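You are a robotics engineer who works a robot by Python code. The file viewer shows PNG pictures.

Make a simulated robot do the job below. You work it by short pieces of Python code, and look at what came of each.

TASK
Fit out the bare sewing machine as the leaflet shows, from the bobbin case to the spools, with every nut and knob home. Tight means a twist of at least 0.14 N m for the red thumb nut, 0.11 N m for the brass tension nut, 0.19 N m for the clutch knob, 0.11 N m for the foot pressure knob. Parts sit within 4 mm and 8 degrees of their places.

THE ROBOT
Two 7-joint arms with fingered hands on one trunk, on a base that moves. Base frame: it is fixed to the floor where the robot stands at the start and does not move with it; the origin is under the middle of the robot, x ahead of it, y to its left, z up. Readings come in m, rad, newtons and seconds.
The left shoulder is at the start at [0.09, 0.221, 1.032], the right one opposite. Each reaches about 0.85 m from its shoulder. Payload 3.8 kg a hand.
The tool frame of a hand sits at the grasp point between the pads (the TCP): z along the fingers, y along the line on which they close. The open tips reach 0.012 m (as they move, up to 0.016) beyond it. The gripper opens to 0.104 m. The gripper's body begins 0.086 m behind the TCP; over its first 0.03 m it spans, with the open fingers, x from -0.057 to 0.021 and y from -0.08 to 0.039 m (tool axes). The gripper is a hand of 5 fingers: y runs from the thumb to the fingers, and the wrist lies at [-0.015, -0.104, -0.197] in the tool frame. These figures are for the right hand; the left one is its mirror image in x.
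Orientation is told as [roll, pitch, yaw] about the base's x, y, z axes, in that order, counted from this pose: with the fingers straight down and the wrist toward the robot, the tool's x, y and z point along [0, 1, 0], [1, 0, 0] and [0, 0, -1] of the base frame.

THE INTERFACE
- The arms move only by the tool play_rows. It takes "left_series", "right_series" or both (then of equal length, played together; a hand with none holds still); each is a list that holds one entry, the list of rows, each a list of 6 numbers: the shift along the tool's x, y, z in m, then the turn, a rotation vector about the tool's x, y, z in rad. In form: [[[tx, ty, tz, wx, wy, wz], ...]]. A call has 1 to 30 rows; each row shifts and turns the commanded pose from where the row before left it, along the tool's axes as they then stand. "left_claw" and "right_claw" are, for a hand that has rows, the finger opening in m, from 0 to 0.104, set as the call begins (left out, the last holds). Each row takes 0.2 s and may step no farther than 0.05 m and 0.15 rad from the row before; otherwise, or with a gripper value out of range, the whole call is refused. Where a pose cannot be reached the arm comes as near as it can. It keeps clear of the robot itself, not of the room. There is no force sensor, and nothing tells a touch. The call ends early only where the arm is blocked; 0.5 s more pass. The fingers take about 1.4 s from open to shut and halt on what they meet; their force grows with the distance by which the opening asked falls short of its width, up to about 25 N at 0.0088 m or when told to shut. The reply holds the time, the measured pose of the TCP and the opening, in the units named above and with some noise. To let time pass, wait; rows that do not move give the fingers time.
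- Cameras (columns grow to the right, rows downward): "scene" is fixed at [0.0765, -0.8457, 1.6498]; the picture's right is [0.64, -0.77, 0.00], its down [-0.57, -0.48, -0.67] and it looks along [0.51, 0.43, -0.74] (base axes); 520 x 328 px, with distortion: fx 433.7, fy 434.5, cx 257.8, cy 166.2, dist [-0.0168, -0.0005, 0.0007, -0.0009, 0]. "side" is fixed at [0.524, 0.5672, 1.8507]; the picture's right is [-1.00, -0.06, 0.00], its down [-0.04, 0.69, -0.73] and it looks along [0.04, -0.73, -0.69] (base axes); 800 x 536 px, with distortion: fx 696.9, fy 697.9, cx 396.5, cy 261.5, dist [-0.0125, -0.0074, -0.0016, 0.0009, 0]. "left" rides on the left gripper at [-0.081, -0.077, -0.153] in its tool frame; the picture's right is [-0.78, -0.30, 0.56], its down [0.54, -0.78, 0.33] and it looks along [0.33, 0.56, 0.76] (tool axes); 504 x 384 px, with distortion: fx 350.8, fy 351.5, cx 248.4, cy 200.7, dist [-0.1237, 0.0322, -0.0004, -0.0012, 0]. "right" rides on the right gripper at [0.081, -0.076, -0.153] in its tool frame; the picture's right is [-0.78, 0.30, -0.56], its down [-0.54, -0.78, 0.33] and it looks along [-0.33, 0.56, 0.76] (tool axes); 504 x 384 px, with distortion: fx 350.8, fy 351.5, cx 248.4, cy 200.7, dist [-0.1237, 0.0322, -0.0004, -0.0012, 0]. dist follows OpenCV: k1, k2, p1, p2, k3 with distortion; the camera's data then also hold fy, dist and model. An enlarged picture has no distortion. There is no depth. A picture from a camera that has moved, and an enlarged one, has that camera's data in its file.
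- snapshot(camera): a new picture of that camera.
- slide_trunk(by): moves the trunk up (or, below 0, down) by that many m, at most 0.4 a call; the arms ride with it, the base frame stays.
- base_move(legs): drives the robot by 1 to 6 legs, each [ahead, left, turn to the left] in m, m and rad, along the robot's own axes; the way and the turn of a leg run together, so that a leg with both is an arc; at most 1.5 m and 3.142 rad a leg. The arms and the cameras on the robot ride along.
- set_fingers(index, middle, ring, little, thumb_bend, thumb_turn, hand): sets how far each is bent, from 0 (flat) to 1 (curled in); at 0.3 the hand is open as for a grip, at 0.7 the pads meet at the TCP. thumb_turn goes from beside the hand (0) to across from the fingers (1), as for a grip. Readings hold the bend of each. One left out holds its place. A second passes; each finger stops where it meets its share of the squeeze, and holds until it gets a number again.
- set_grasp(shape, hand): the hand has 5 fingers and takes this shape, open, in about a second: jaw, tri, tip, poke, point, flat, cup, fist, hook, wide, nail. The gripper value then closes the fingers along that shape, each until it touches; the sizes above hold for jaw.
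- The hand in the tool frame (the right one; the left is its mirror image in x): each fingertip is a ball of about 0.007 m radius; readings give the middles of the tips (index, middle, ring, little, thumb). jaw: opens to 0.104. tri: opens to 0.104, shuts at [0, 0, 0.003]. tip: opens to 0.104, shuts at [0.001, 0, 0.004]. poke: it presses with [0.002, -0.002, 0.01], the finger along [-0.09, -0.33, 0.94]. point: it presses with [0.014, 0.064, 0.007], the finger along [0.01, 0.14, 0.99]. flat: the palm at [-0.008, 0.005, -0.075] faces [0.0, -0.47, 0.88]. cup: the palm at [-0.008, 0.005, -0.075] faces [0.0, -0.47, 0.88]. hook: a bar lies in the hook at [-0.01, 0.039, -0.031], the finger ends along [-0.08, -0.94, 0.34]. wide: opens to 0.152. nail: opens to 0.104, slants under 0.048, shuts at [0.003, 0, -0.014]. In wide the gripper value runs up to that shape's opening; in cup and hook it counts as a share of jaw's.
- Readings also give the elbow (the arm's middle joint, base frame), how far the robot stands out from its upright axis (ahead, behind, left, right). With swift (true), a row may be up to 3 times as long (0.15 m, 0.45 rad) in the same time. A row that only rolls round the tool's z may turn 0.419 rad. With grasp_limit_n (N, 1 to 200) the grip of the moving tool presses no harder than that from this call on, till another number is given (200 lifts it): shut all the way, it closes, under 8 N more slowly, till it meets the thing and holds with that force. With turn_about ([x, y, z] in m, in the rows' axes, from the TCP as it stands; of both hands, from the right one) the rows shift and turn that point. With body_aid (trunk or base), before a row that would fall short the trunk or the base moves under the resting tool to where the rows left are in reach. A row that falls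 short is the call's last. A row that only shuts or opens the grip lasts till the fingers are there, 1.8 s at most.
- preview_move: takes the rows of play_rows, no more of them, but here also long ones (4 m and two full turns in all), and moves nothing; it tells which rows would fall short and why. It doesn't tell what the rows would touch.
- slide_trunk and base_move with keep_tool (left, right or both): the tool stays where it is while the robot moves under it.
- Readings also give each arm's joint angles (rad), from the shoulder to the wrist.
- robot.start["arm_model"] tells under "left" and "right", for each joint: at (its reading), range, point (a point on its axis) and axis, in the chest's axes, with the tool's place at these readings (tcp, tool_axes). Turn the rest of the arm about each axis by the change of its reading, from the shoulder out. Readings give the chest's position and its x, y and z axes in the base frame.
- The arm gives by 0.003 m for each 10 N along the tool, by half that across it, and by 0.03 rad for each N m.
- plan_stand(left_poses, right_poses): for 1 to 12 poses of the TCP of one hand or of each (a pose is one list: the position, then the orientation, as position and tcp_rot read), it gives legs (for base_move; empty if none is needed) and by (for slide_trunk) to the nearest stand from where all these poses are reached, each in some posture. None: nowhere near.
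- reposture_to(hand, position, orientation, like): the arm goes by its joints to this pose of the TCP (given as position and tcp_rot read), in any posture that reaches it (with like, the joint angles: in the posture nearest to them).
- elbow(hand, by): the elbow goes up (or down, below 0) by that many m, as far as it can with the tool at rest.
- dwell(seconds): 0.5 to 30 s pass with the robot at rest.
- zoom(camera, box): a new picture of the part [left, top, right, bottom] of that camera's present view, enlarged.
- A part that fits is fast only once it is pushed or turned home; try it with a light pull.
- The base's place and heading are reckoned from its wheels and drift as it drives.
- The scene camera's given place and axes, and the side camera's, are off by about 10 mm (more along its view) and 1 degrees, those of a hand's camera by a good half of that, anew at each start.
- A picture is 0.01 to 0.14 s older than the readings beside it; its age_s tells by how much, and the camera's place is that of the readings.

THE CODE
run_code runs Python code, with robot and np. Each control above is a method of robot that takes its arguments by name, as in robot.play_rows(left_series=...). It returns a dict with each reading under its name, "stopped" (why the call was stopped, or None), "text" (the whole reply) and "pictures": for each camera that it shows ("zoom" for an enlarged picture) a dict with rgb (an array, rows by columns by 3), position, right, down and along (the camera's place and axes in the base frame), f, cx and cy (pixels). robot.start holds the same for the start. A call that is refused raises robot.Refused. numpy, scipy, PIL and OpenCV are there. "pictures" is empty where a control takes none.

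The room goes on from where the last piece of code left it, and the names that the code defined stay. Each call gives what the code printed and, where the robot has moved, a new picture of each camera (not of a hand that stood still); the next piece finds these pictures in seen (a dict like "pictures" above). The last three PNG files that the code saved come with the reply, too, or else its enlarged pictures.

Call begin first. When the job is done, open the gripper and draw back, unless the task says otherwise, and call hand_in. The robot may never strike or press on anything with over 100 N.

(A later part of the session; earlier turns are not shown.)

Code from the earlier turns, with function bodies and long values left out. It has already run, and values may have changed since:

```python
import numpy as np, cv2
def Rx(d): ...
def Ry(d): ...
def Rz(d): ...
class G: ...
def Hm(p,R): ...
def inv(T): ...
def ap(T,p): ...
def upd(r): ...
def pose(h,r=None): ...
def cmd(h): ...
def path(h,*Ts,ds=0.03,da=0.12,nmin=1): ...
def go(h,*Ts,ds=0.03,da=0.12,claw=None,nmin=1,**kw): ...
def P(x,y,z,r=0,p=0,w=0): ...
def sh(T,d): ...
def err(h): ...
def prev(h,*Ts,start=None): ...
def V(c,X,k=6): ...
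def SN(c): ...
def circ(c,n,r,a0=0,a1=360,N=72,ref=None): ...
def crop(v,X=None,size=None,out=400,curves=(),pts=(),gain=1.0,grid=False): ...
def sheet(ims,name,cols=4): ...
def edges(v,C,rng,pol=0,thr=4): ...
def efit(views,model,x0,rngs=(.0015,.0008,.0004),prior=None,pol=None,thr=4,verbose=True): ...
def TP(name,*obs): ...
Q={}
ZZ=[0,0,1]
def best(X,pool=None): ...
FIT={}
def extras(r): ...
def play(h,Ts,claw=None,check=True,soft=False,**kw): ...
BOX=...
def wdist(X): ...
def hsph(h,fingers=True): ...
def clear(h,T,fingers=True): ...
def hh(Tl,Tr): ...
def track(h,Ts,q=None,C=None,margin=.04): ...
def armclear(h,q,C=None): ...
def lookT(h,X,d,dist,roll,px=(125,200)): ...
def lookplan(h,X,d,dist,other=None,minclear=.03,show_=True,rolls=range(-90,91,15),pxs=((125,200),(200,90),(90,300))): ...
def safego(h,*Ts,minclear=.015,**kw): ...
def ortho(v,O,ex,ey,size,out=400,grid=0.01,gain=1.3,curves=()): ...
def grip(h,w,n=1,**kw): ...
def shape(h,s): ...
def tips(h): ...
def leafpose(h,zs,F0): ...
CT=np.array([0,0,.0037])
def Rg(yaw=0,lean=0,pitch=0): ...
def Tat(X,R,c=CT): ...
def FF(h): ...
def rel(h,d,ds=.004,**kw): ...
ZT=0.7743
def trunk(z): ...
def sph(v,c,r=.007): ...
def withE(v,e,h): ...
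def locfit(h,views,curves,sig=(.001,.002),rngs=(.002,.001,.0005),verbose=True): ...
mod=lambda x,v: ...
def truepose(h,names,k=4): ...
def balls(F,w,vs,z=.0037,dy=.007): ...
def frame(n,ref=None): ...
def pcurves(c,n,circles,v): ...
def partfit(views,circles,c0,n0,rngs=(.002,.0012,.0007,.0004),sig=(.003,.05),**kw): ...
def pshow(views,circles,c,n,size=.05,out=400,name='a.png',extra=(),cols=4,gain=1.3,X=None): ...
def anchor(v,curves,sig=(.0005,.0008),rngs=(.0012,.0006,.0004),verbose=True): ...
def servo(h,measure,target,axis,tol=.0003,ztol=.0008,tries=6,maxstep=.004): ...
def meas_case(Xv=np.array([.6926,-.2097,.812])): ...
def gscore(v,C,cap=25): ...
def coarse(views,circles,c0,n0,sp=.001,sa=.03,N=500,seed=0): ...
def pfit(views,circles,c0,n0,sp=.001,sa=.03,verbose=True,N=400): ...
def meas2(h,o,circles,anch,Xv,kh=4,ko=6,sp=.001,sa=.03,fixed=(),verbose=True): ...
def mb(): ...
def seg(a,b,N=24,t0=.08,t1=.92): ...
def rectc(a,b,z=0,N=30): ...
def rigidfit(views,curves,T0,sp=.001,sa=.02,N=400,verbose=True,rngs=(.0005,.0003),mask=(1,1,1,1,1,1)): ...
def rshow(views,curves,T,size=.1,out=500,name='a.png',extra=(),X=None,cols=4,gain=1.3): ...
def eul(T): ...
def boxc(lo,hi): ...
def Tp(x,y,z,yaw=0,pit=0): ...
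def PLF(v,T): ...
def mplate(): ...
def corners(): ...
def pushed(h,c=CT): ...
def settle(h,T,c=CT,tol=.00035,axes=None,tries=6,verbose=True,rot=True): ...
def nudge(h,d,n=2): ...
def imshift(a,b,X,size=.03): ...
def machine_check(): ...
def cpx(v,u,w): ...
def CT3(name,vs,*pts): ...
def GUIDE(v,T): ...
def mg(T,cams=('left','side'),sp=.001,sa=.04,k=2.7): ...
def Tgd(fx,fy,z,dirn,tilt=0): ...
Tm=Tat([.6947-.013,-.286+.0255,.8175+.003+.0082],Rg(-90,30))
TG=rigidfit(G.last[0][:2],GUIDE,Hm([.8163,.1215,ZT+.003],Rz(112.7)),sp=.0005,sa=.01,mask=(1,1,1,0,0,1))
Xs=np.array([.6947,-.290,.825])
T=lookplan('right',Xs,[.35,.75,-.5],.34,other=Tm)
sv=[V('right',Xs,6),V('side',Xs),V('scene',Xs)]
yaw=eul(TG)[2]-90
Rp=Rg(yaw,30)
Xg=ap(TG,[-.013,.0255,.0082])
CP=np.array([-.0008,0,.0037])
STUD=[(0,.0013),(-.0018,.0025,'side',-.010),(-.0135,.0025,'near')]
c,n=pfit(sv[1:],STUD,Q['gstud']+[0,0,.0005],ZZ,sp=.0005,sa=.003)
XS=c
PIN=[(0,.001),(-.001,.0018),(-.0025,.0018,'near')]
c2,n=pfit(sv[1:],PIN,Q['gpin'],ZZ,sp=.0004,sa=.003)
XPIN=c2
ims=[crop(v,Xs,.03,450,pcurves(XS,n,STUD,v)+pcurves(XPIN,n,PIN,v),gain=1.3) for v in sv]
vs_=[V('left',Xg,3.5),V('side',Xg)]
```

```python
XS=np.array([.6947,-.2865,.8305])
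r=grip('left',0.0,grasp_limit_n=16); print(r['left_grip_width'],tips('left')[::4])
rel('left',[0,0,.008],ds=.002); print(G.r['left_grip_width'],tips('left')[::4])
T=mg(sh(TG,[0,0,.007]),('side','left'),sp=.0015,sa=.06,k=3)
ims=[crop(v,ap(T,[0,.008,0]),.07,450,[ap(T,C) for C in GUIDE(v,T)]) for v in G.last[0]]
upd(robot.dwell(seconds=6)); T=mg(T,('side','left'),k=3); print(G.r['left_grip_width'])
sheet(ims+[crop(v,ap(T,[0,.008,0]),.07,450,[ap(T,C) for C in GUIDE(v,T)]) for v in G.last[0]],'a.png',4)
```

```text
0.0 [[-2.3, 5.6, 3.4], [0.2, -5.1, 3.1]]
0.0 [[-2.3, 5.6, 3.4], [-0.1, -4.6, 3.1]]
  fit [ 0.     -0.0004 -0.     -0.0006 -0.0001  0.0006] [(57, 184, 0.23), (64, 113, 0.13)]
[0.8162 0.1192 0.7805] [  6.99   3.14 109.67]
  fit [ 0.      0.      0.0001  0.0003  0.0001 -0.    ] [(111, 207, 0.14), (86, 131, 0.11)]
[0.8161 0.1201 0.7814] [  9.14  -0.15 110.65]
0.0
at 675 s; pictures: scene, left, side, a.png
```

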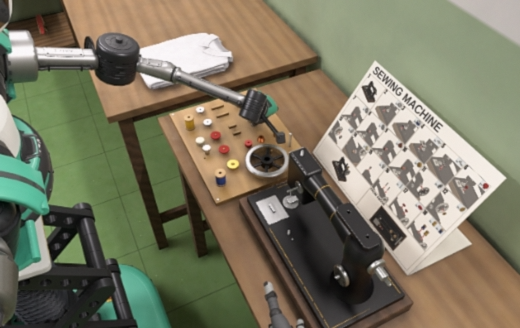

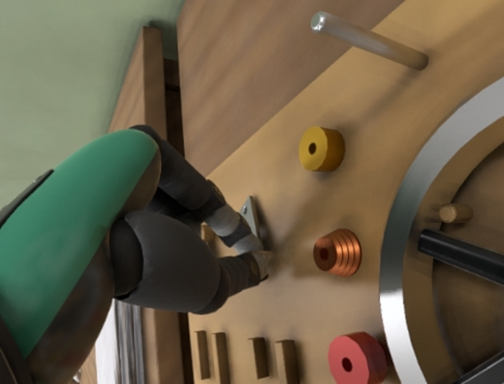

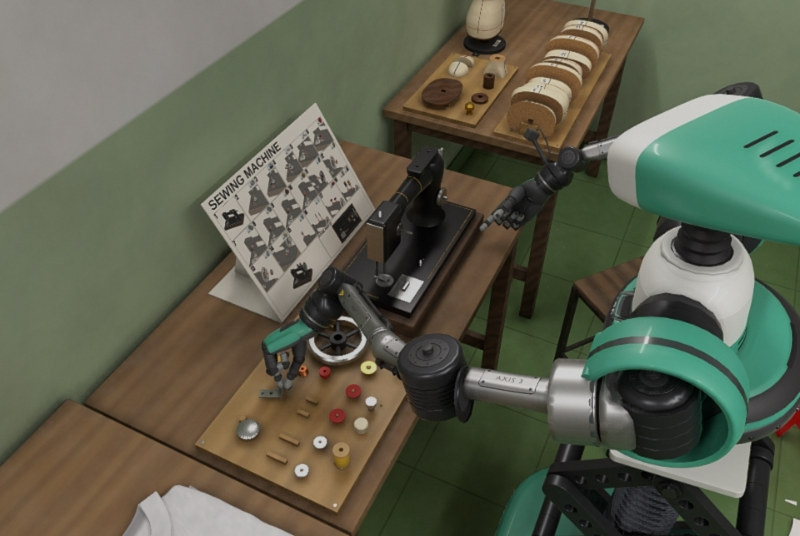

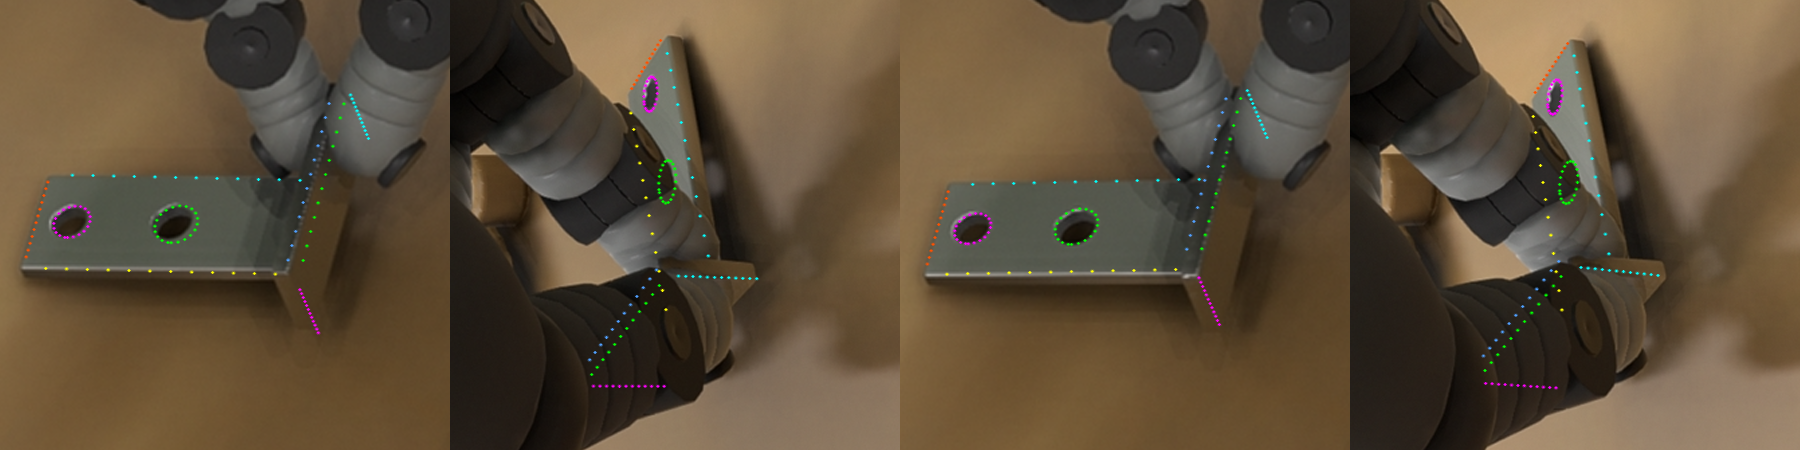

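```python
rel('left',[0,0,.008],ds=.002)
T=mg(sh(T,[0,0,.0065]),('side','left'),sp=.0015,sa=.06,k=3);T=mg(T,('side','left'),sp=.0005,sa=.03,k=3)
ims=[crop(v,ap(T,[0,.008,0]),.07,450,[ap(T,C) for C in GUIDE(v,T)]) for v in G.last[0]]
upd(robot.dwell(seconds=8)); T=mg(T,('side','left'),k=3); print(G.r['left_grip_width'],tips('left')[::4])
sheet(ims+[crop(v,ap(T,[0,.008,0]),.07,450,[ap(T,C) for C in GUIDE(v,T)]) for v in G.last[0]],'a.png',4)
```

```text
fit [ 0.0003  0.     -0.     -0.0006 -0.0002 -0.    ] [(116, 202, 0.12), (64, 136, 0.16)]
[0.8155 0.1201 0.7882] [  8.58   3.64 110.69]
  fit [ 0.0001 -0.     -0.     -0.0007 -0.0001 -0.0003] [(113, 203, 0.12), (66, 129, 0.13)]
[0.8153 0.1204 0.7885] [  8.39   3.9  110.61]
  fit [ 0.0002 -0.0001  0.0001  0.0001 -0.     -0.0001] [(104, 205, 0.15), (68, 130, 0.15)]
[0.8154 0.1201 0.7885] [  8.66   2.74 110.67]
0.0 [[-0.9, 5.9, 3.9], [0.3, -6.1, 3.1]]
at 692 s; pictures: scene, left, side, a.png
```

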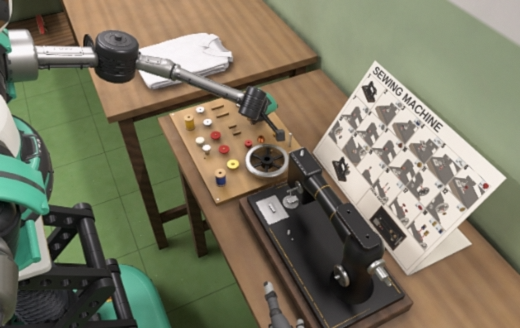

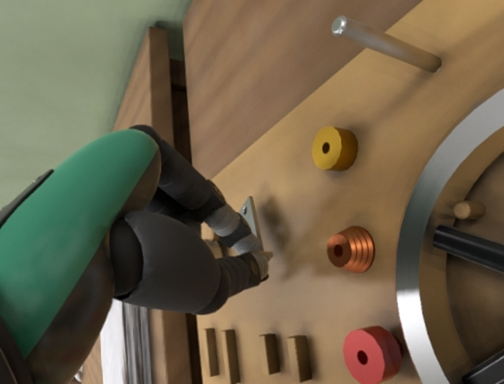

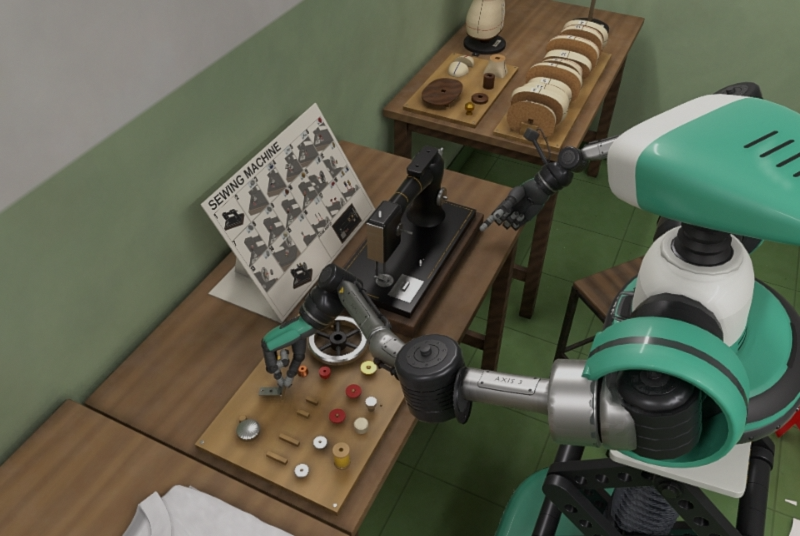

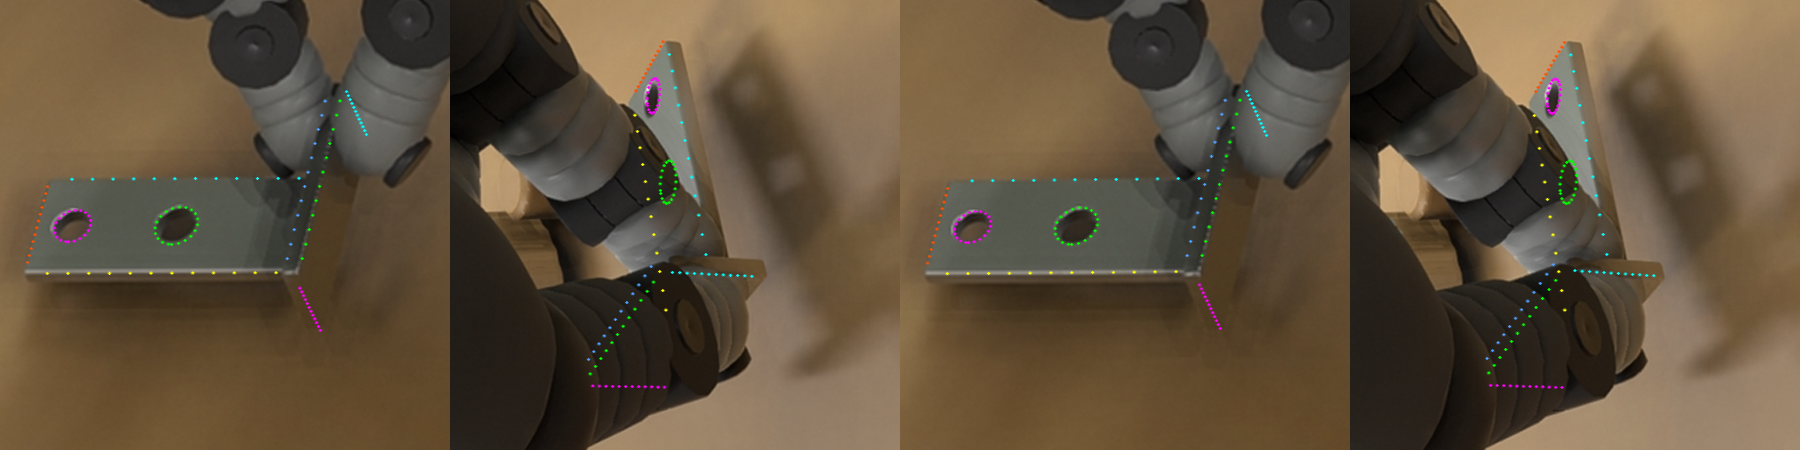

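```python
G.Th=inv(G.last[0][1]['F'])@T
def Tgd(x,y,z,yaw,tilt=2,roll=1): return Hm([x,y,z],Rz(yaw)@Rx(tilt)@Ry(roll))@inv(G.Th)
way=[Tgd(.81,.115,.815,105,5,2),Tgd(.74,.0,.835,60),Tgd(.675,-.15,.845,15),Tgd(.675,-.2865,.841,0),Tgd(.6947,-.2865,.8385,0)]
pp=path('left',*way); print(np.round([clear('left',t,False) for t in pp],3),hh(way[-1],cmd('right')),prev('left',*way))
assert min(clear('left',t,False) for t in pp)>.008
go('left',way[0],ds=.008); go('left',*way[1:4],ds=.015,da=.06); print(G.r['left_grip_width'],err('left'))
go('left',sh(way[4],[-.006,0,0]),ds=.005)
Xt=np.array([.70,-.254,.925])
v3=[V('side',Xt),V('scene',Xt)]
T=mg(pose('left')@G.Th,('right','left'),sp=.001,sa=.03,k=3.5)
sheet([crop(v,ap(T,[0,.004,0]),.07,450,[ap(T,C) for C in GUIDE(v,T)]+pcurves(XS,np.array(ZZ,float),STUD,v)) for v in G.last[0]]+[crop(v,Xt,.12,450,gain=1.5) for v in v3],'a.png',4)
```

```text
[0.057 0.059 0.061 0.064 0.066 0.068 0.064 0.061 0.059 0.059 0.061 0.062 0.064 0.066 0.071 0.064 0.056 0.037 0.026 0.027 0.008] 0.12316108640653732 every row is in reach
left fingertips at the last pose, as now bent (base frame): [[0.532, -0.506, 0.845], [0.514, -0.484, 0.903], [0.525, -0.484, 0.916], [0.533, -0.485, 0.926], [0.537, -0.495, 0.845]]
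0.0 (array([ 3. ,  1.8, -2. ]), array([ 0.03, -0.15,  0.1 ]))
  fit [ 0.0001  0.0001 -0.0002 -0.0002 -0.0003 -0.0001] [(123, 212, 0.09), (64, 123, 0.14)]
[ 0.6908 -0.284   0.8359] [ 1.24 -0.5   0.51]
at 707 s; pictures: scene, left, side, a.png
```

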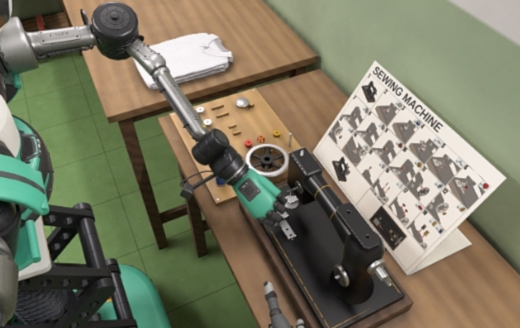

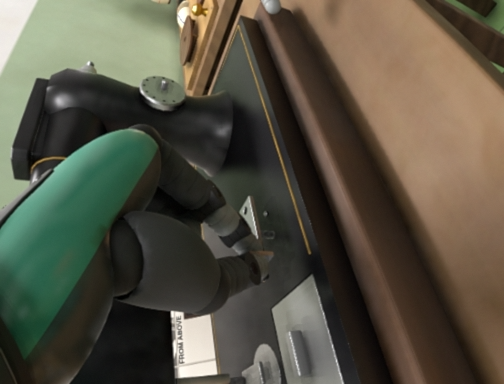

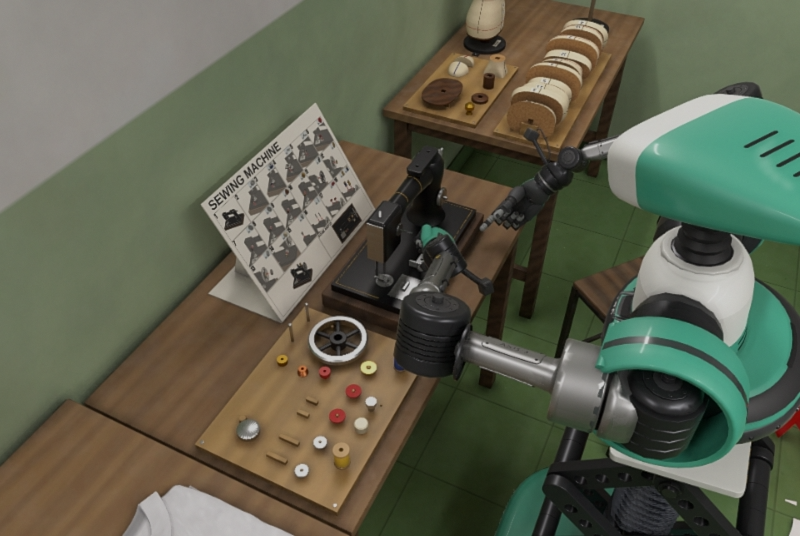

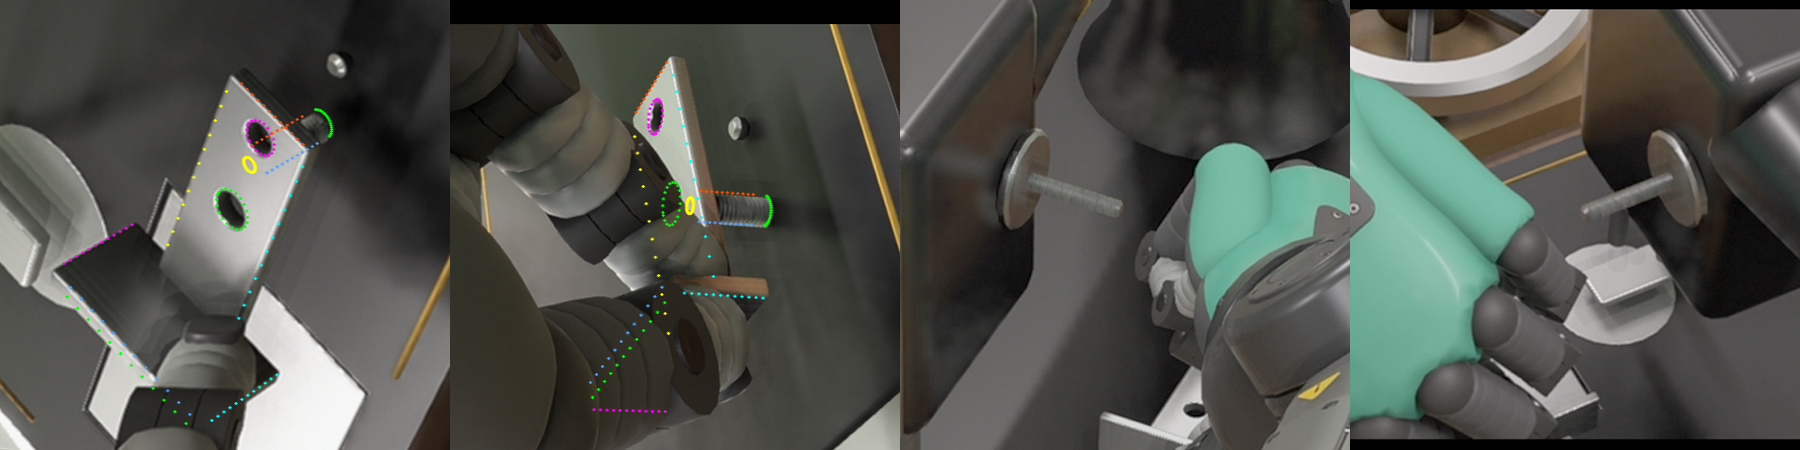

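```python
nz=np.array([0,0,1.])
def anch_g(v): return pcurves(XS,nz,[(-.005,.0026,'side',-.007),(-.013,.0026,'near')],v)+pcurves(XPIN,nz,[(0,.001),(-.001,.002)],v)
def mgd():
    T0=pose('left')@G.Th; X=ap(T0,[0,.002,0])
    vs_=[V('left',X,4),V('right',X,6),V('scene',X),V('side',X)]
    vs_=[anchor(v,anch_g(v),sig=(.0005,.0005),verbose=False) for v in vs_]
    T=rigidfit(vs_,GUIDE,vs_[0]['F']@G.Th,sp=.0006,sa=.015,N=300,verbose=False); G.Th=inv(vs_[0]['F'])@T; G.last=(vs_,GUIDE,T)
    print('  guide',np.round((T[:3,3]-XS)*1000,2),eul(T)); return T[:3,3]
G.Th=inv(G.last[0][1]['F'])@T
tgt=XS+[0,0,.0042]
rel('left',tgt-T[:3,3],ds=.003)
c=servo('left',mgd,tgt,ZZ,tol=.0004)
T=G.last[2]
sheet([crop(v,ap(T,[0,.0,0]),.06,450,[ap(T,C) for C in GUIDE(v,T)]+anch_g(v)) for v in G.last[0]],'a.png',4)
```

```text
guide [-0.32 -0.28  4.71] [ 1.22 -0.43  0.61]
  servo 0 [-0.32 -0.28  0.51]
  guide [ 0.24 -1.02  3.91] [ 1.11 -0.61  0.59]
  servo 1 [ 0.24 -1.02 -0.29]
  guide [ 0.33 -0.94  3.88] [ 1.26 -0.78  0.65]
  servo 2 [ 0.33 -0.94 -0.32]
  guide [0.11 0.58 4.32] [ 1.1  -0.59  0.44]
  servo 3 [0.11 0.58 0.12]
  guide [0.07 0.48 4.29] [ 1.1  -0.65  0.45]
  servo 4 [0.07 0.48 0.09]
at 726 s; pictures: scene, left, side, a.png
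```

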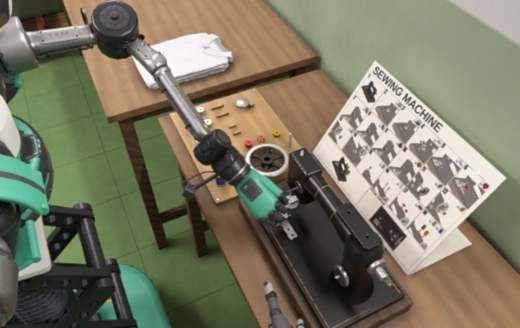

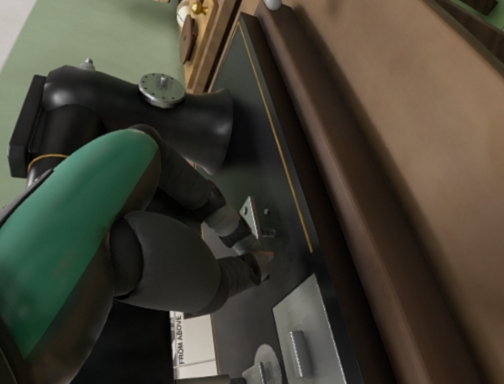

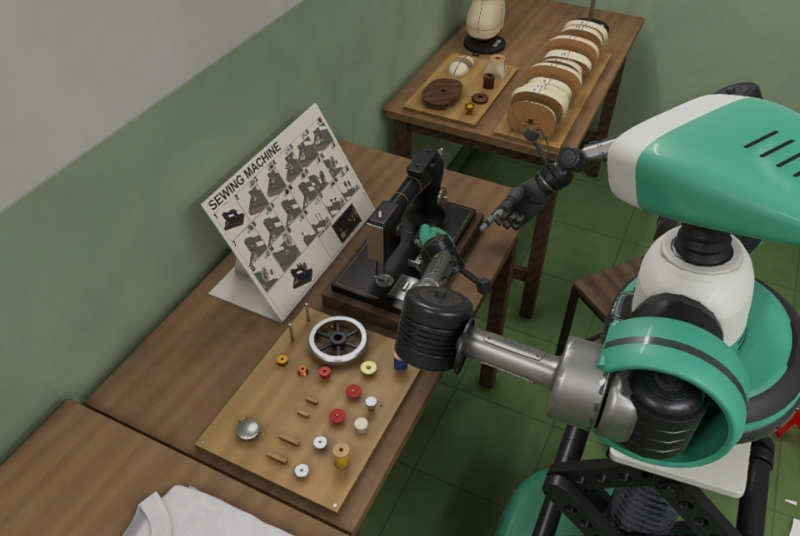

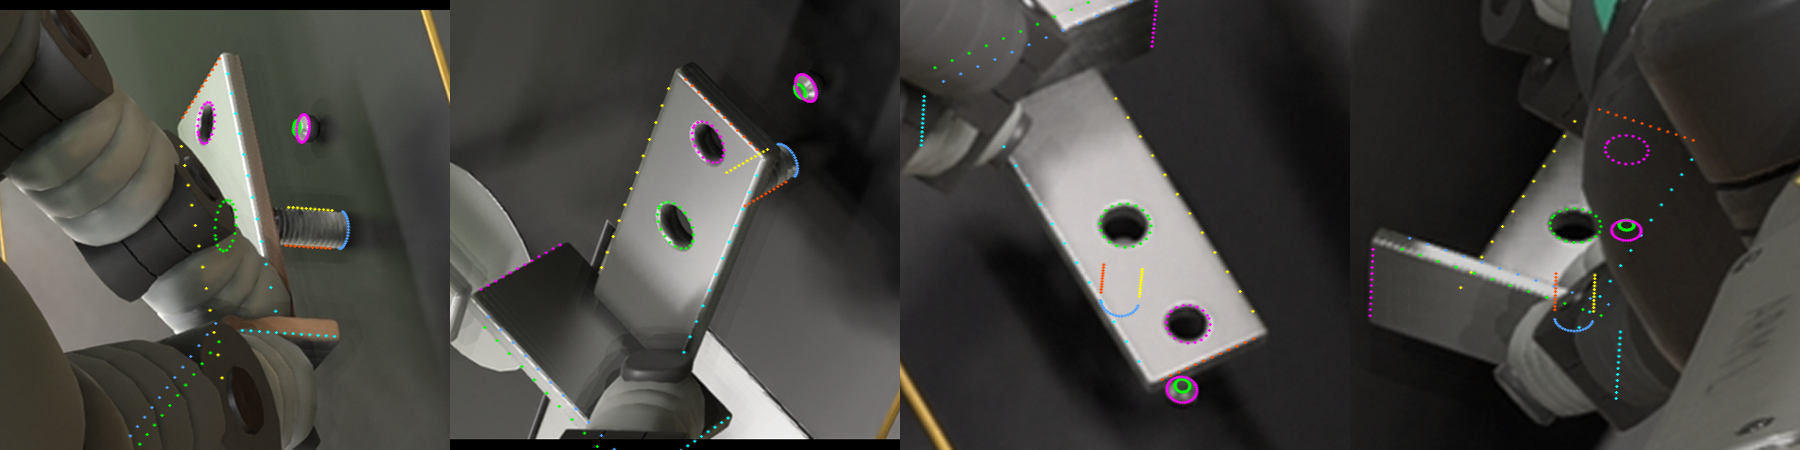

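```python
ims=[]
for d in ([0,-.0003,-.005],[0,0,-.005]):
    rel('left',d,ds=.0015); c=mgd(); T=G.last[2]; print(err('left'))
    ims+=[crop(v,ap(T,[0,.0,0]),.06,400,[ap(T,C) for C in GUIDE(v,T)][:2]) for v in G.last[0]]
    if abs(eul(T)[0])>5: break
sheet(ims,'a.png',4)
```

```text
guide [ 0.05 -0.06 -0.6 ] [ 1.17 -0.48  0.41]
(array([ 2.6,  2.9, -1.7]), array([-0.09, -0.15,  0.1 ]))
  guide [-0.04 -0.59 -4.78] [ 1.14 -1.04  0.19]
(array([ 2.7, -0.2, -1.1]), array([-0.09, -0.15,  0.1 ]))
at 735 s; pictures: scene, left, side, a.png
```

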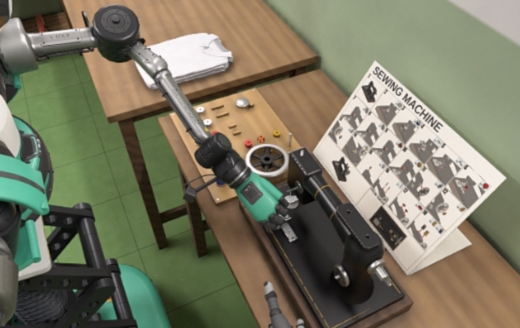

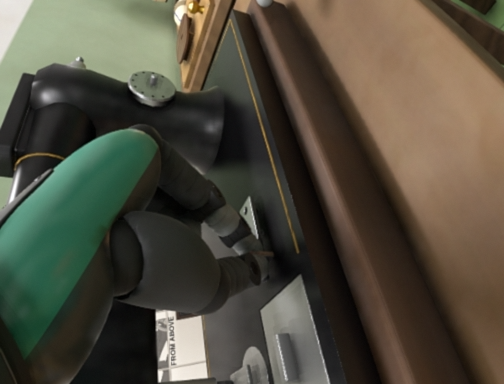

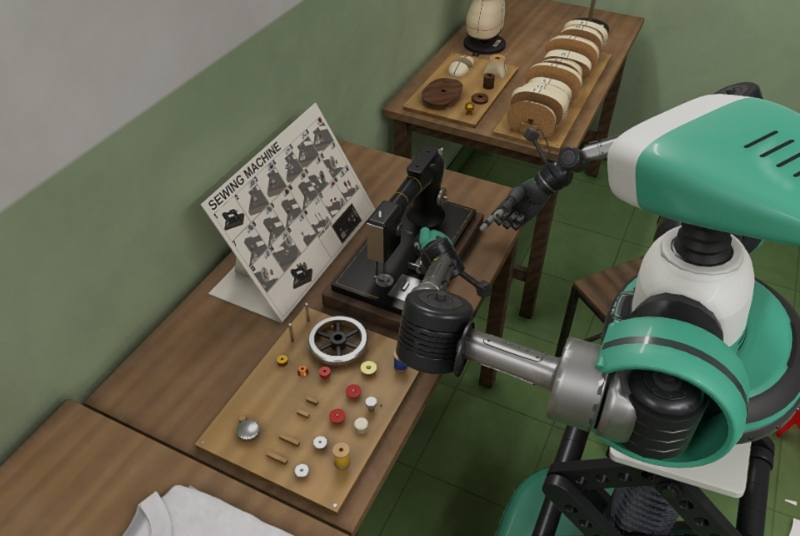

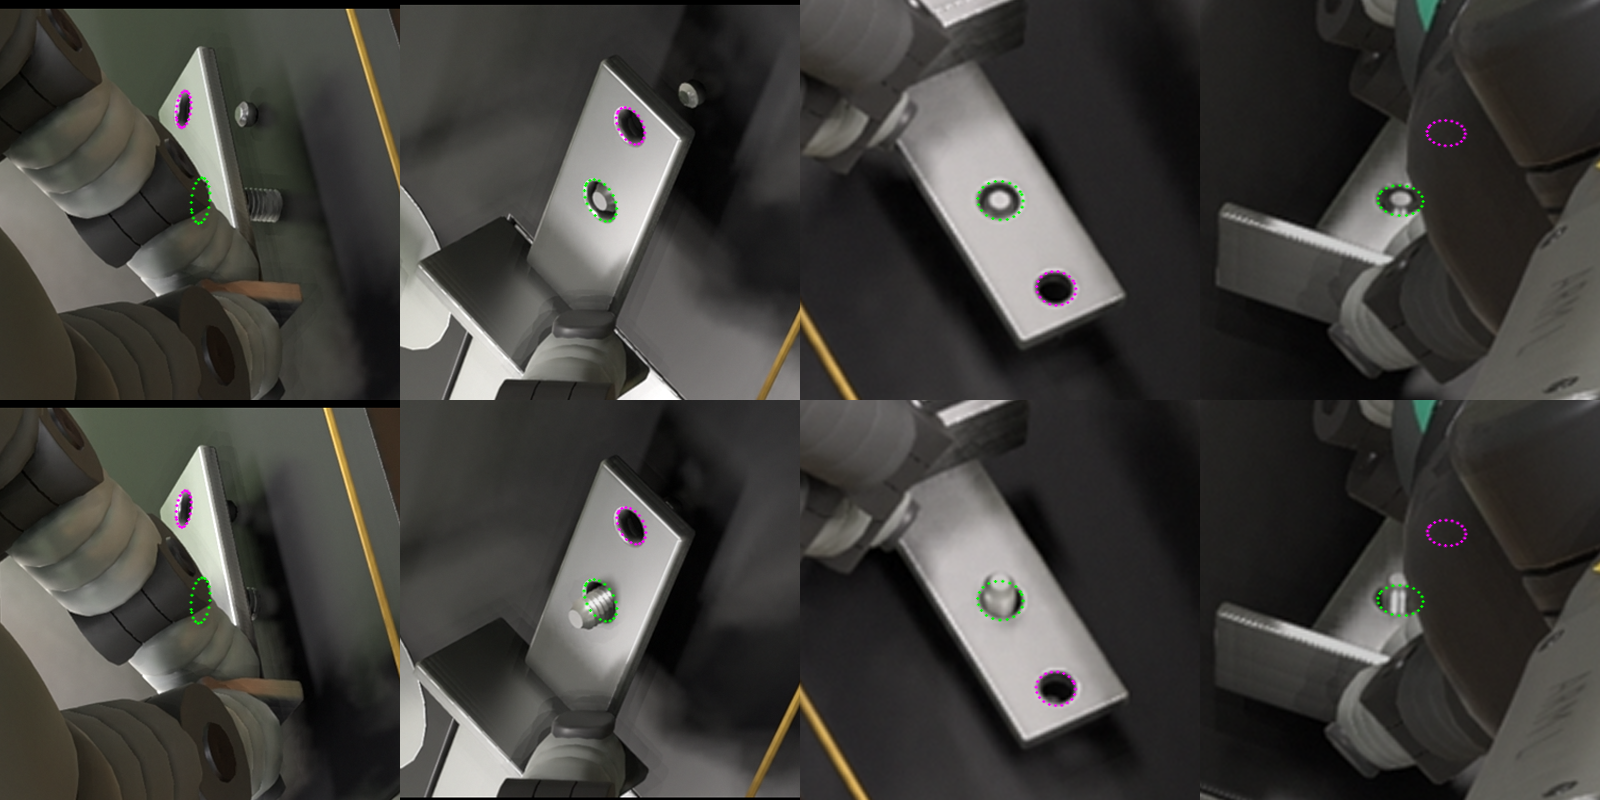

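```python
rel('left',[0,.0003,-.0052],ds=.0015); c=mgd(); T=G.last[2]; print(err('left'))
ims=[crop(v,ap(T,[0,.0,0]),.06,400) for v in G.last[0]]
grip('left',.012); rel('left',[-.002,0,.012],ds=.004); go('left',sh(cmd('left'),[-.03,.01,.015]),ds=.012)
go('left',Tat([.66,-.08,.90],Rg(-45,15)),ds=.03)
TGm=mg(Hm(XS-[0,0,.010],np.eye(3)),('side','scene'),sa=.01)
sheet(ims+[crop(v,ap(TGm,[0,.0,0]),.06,400,[ap(TGm,C) for C in GUIDE(v,TGm)]) for v in G.last[0]+[V('right',XS,6)]],'a.png',4)
```

```text
guide [  0.62   0.15 -10.51] [ 0.89 -0.47 -0.5 ]
(array([ 3.5,  1.6, -2.2]), array([-0.09, -0.15,  0.04]))
  fit [ 0.      0.      0.0002 -0.0004 -0.0005 -0.    ] [(21, 76, 0.32), (135, 242, 0.11)]
[ 0.6942 -0.2875  0.8215] [ 0.17 -2.12 -1.28]
at 751 s; pictures: scene, left, side, a.png
```

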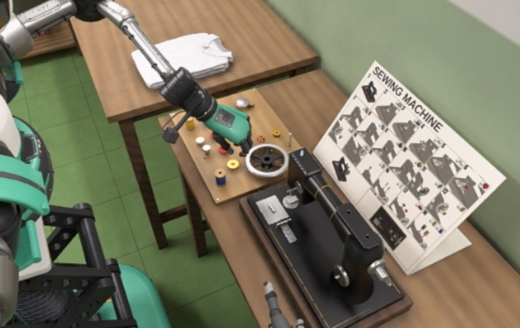

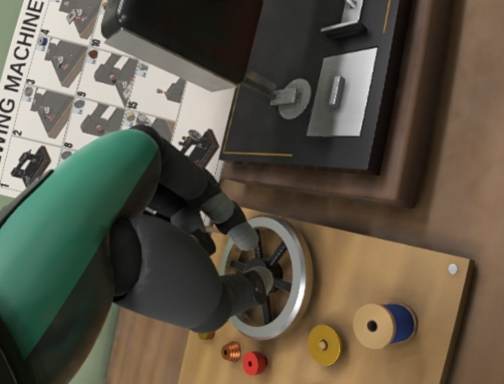

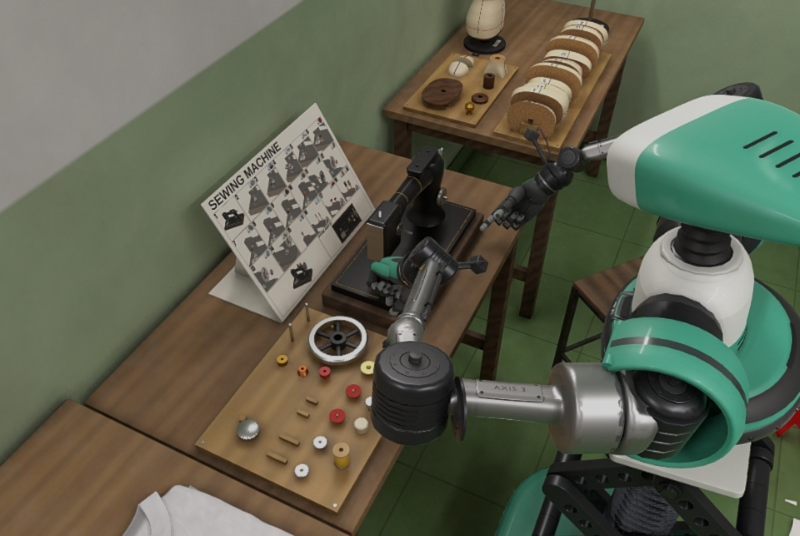

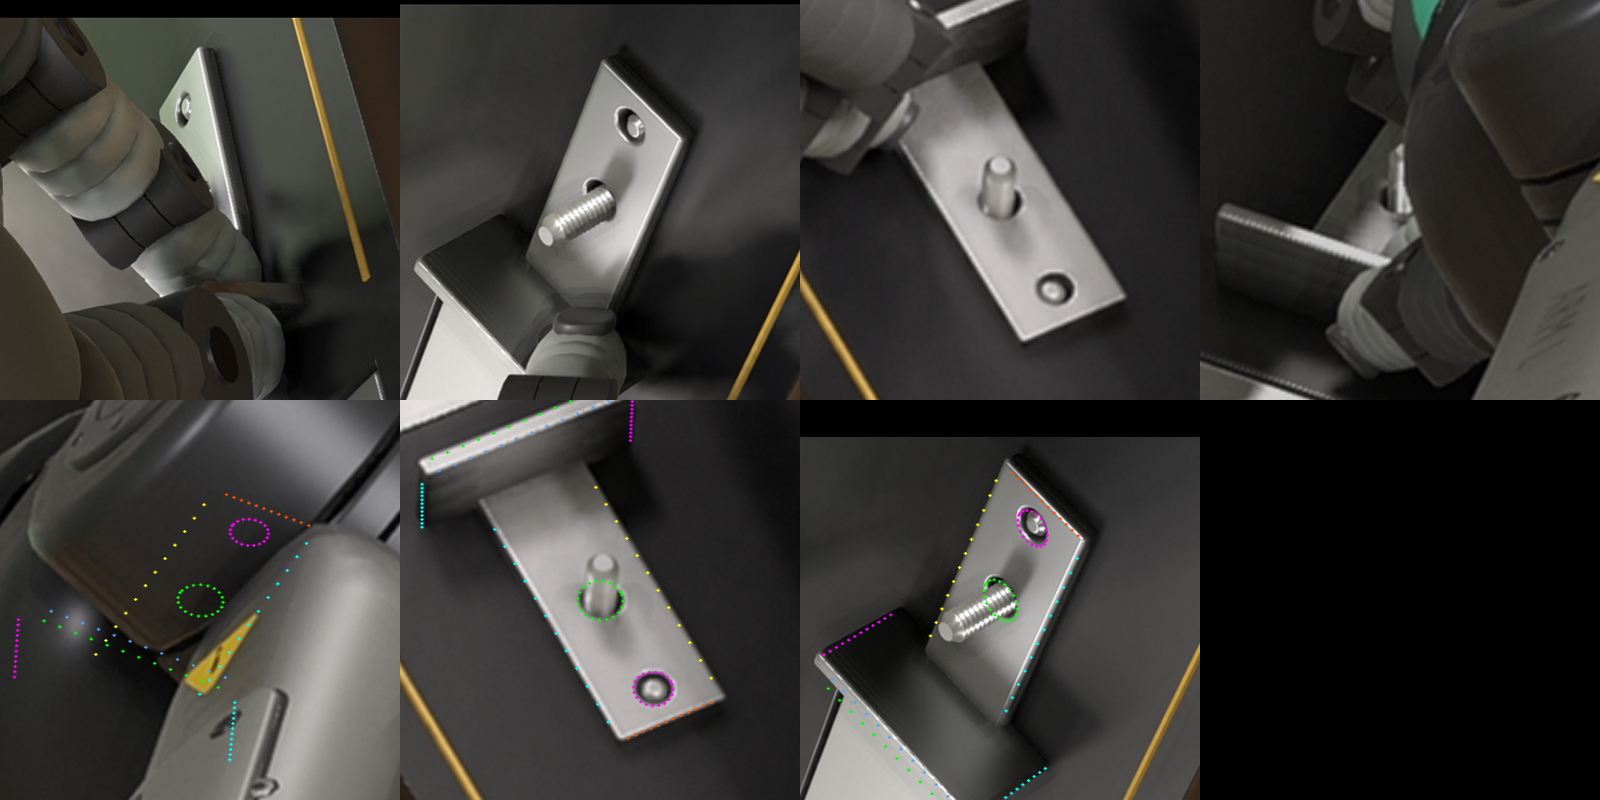

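```python
lib=r'''
import pickle
def keep():
    pickle.dump(dict(G={k:v for k,v in vars(G).items() if k in('W','W0','MN','MC','FC','Lp','LC','K','box','cmd')},FIT=FIT,Q=Q),open('state.pkl','wb'))
def hfine(h,w=.022):
    S=[]
    def cap(a,b,ra,rb,n=4):
        for t in np.linspace(0,1,n): S.append(np.r_[np.array(a)*(1-t)+np.array(b)*t,ra*(1-t)+rb*t])
    d=(w-.024)/2
    cap((.012,.031,-.0835),(.007,.038+.7*d,-.034),.0105,.009,6); cap((.007,.038+.7*d,-.034),(.003,.029+d,-.0095),.009,.0085,3); cap((.003,.029+d,-.0095),(0,.019+d,.0037),.0085,.0078,3)
    cap((.008,-.028,-.093),(.005,-.031,-.073),.016,.017,3); cap((.005,-.031,-.073),(.002,-.041-.5*d,-.049),.017,.011,3); cap((.002,-.041-.5*d,-.049),(0,-.031-d,-.016),.011,.0085,4); cap((0,-.031-d,-.016),(0,-.019-d,.0037),.0085,.0078,3)
    for x,dz in((-.009,0),(-.028,-.005),(-.045,-.011)):
        cap((x,.031,-.0835+dz*.5),(x,.031,-.033+dz),.0105,.009,6); cap((x,.031,-.033+dz),(x,.004,-.031+dz),.009,.0085,3); cap((x,.004,-.031+dz),(x,-.006,-.048+dz),.0085,.008,3)
    for x in(-.044,-.026,-.008,.009):
        cap((x,.02,-.086),(x*.8-.003,-.06,-.135),.014,.018,8); cap((x,.0,-.085),(x*.8-.003,-.065,-.118),.013,.016,6)
    S+=[(-.015,-.075,-.155,.043),(-.015,-.09,-.178,.048),(-.015,-.104,-.197,.055),(.083,-.08,-.162,.028),(.06,-.095,-.17,.014),(.04,-.105,-.178,.016)]
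    S=np.array(S)
    if h=='left': S[:,0]*=-1
    return S
def clearf(h,T,w=.022,skip=0,info=False):
    S=hfine(h,w)
    if skip: S=S[np.linalg.norm(S[:,:3]-CT,axis=1)>skip]
    d=wdist(ap(T,S[:,:3]))-S[:,3]; i=np.argmin(d)
    return (round(float(d[i]),4),np.round(S[i,:3]*1000).astype(int).tolist()) if info else float(d[i])
'''
open('lib20.py','w').write(lib); exec(lib)
TRAYB=[((.59,-.105,0),(.88,.27,.7745)),((.705,-.102,0),(.822,.014,.798)),((.612,-.063,0),(.642,-.033,.815)),((.613,.17,0),(.643,.2,.815)),((.848,-.08,0),(.856,-.007,.826)),((.615,.05,0),(.645,.123,.799)),((.662,-.027,0),(.694,.247,.788)),((.78,.033,0),(.851,.059,.787)),((.785,.185,0),(.84,.228,.79))]
MACH=[((.638,-.54,0),(.87,-.15,.80)),((.655,-.525,0),(.853,-.165,.8175)),((.733,-.27,.88),(.776,-.195,.982)),((.742,-.23,.818),(.785,-.205,.88)),((.731,-.33,.931),(.777,-.27,.979)),((.727,-.45,.926),(.781,-.33,.984)),((.737,-.472,.98),(.771,-.366,.995)),
 ((.72,-.485,.83),(.788,-.415,.98)),((.71,-.495,.818),(.80,-.405,.835)),((.703,-.453,.88),(.72,-.446,.887)),((.713,-.472,.861),(.72,-.427,.906)),((.745,-.53,.945),(.763,-.48,.963)),((.752,-.22,.98),(.758,-.214,.995)),((.7015,-.257,.927),(.73,-.251,.933)),((.727,-.268,.917),(.735,-.241,.943)),((.6765,-.2622,.81),(.713,-.2595,.8325)),((.689,-.222,.81),(.696,-.197,.826))]
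G.box=[BOX[0],BOX[1]]+TRAYB+MACH
keep()
for lean in (0,-10,-15,-20,-25):
    print(lean,[(yw,round(min(clearf('right',Tat([.6947,-.2865,z],Rg(yw,lean)),.028,skip=.03) for z in(.834,.845))*1000)) for yw in range(50,-81,-10)])
print([(yw,clearf('right',Tat([.6947,-.2865,.834],Rg(yw,-15)),.028,info=True)) for yw in (30,0,-40,-50,-60)])
print([(yw,clearf('right',Tat([.747,.0379,.7875],Rg(yw,-15)),.03,info=True,skip=.025)) for yw in (0,20,40,60)])
```

```text
0 [(50, -15), (40, -14), (30, -14), (20, -12), (10, -10), (0, -9), (-10, -7), (-20, -7), (-30, -7), (-40, -6), (-50, -3), (-60, -2), (-70, -7), (-80, -12)]
-10 [(50, -12), (40, -11), (30, -12), (20, -14), (10, -12), (0, -10), (-10, -10), (-20, -10), (-30, -9), (-40, -11), (-50, -10), (-60, -15), (-70, -16), (-80, -16)]
-15 [(50, -10), (40, -10), (30, -10), (20, -13), (10, -14), (0, -14), (-10, -13), (-20, -15), (-30, -15), (-40, -14), (-50, -12), (-60, -12), (-70, -14), (-80, -16)]
-20 [(50, -8), (40, -10), (30, -13), (20, -13), (10, -11), (0, -10), (-10, -13), (-20, -15), (-30, -15), (-40, -15), (-50, -15), (-60, -15), (-70, -16), (-80, -30)]
-25 [(50, -10), (40, -10), (30, -9), (20, -14), (10, -14), (0, -14), (-10, -13), (-20, -15), (-30, -15), (-40, -15), (-50, -15), (-60, -16), (-70, -29), (-80, -41)]
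[(30, (-0.0105, [-45, 31, -89])), (0, (-0.0128, [8, 9, -93])), (-40, (-0.0137, [8, -3, -100])), (-50, (-0.0106, [8, -13, -92])), (-60, (-0.011, [8, -3, -100]))]
[(0, (0.0007, [2, 27, -3])), (20, (0.0027, [2, 27, -3])), (40, (-0.0003, [0, -28, -6])), (60, (-0.0072, [0, -28, -6]))]
at 751 s; pictures: none, as the robot has not moved
```

```python
for lean in (10,15,20,25):
    print(lean,[(yw,round(min(clearf('right',Tat([.6947,-.2865,z],Rg(yw,lean)),.028,skip=.03) for z in(.834,.845))*1000)) for yw in range(50,-101,-10)])
for lean in (15,20):
    print([(yw,clearf('right',Tat([.6947,-.2865,.834],Rg(yw,lean)),.028,info=True)) for yw in (20,0,-20,-40,-50,-60,-70)])
    print([(yw,clearf('right',Tat([.747,.0379,.7875],Rg(yw,lean)),.03,info=True,skip=.035)) for yw in (0,20,40,60)])
```

```text
10 [(50, -16), (40, -15), (30, -15), (20, -14), (10, -12), (0, -9), (-10, -4), (-20, -2), (-30, 1), (-40, 4), (-50, 8), (-60, 12), (-70, 6), (-80, 2), (-90, -9), (-100, -11)]
15 [(50, -16), (40, -16), (30, -15), (20, -13), (10, -10), (0, -8), (-10, -3), (-20, 0), (-30, 4), (-40, 9), (-50, 12), (-60, 12), (-70, 12), (-80, 9), (-90, 2), (-100, -6)]
20 [(50, -17), (40, -16), (30, -15), (20, -10), (10, -8), (0, -5), (-10, -2), (-20, 3), (-30, 8), (-40, 11), (-50, 13), (-60, 12), (-70, 12), (-80, 12), (-90, 12), (-100, 4)]
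25 [(50, -29), (40, -16), (30, -14), (20, -10), (10, -8), (0, -5), (-10, 0), (-20, 4), (-30, 8), (-40, 13), (-50, 13), (-60, 12), (-70, 11), (-80, 11), (-90, 12), (-100, 12)]
[(20, (-0.0057, [-26, 9, -93])), (0, (0.0005, [12, 31, -84])), (-20, (0.0041, [12, 31, -84])), (-40, (0.0031, [0, -21, 4])), (-50, (0.0005, [0, -21, 4])), (-60, (-0.0015, [0, -21, 4])), (-70, (-0.003, [0, -21, 4]))]
[(0, (0.0121, [-28, 4, -36])), (20, (0.0028, [0, -34, -16])), (40, (0.0, [0, -34, -16])), (60, (0.0, [0, -34, -16]))]
[(20, (-0.0036, [-26, 9, -93])), (0, (0.0017, [12, 31, -84])), (-20, (0.0069, [12, 31, -84])), (-40, (0.0031, [0, -21, 4])), (-50, (0.0005, [0, -21, 4])), (-60, (-0.0015, [0, -21, 4])), (-70, (-0.003, [0, -21, 4]))]
[(0, (0.0086, [-45, 4, -42])), (20, (0.0015, [0, -34, -16])), (40, (-0.0005, [0, -34, -16])), (60, (-0.0005, [0, -34, -16]))]
at 751 s; pictures: none, as the robot has not moved
```

```python
safego('left',P(.60,.20,.98,0,-15,-30),P(.56,.33,1.0,0,-20,-30),minclear=.01)
Xn=np.r_[FIT['red'][:2],FIT['red'][2]-.0048]; Rp=Rg(5,20)
way=[P(.57,-.38,.93,20,-5,0),Tat([.63,-.15,.90],Rp),Tat(Xn+[0,0,.06],Rp)]
print(prev('right',*way,Tat(Xn,Rp),Tat([.66,-.15,.87],Rg(-15,20)),Tat([.6947,-.2865,.845],Rg(-20,20)),Tat([.6947,-.2865,.845],Rg(-90,20))))
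shape('right','tip'); grip('right',.032)
safego('right',*way,minclear=.008)
go('right',Tat(Xn+[0,0,.016],Rp),ds=.015)
F=settle('right',Tat(Xn+[0,0,.016],Rp),tol=.0005)
vs_=[V('right',Xn+[0,0,.004],4),V('side',Xn),V('scene',Xn)]
RED=[(0,.0108),(0,.0027),(-.011,.0109,'near'),(-.0177,.006,'near')]
print(tips('right')[::4])
pshow(vs_,RED,FIT['red'][:3],nz,.06,520,extra=[sph(vs_[0],ap(F,[0,s*.023,.0037])) for s in(1,-1)],X=Xn+[0,0,.006])
```

```text
every row is in reach
right fingertips at the last pose, as now bent (base frame): [[0.512, -0.583, 0.846], [0.512, -0.516, 0.889], [0.496, -0.507, 0.891], [0.485, -0.501, 0.893], [0.557, -0.474, 0.846]]
settled 1 [0.22 0.41 0.04] [ 0.06 -0.38 -0.24]
[[1.1, 22.6, 3.6], [0.4, -24.2, 3.2]]
at 768 s; pictures: scene, right, left, side, a.png
```

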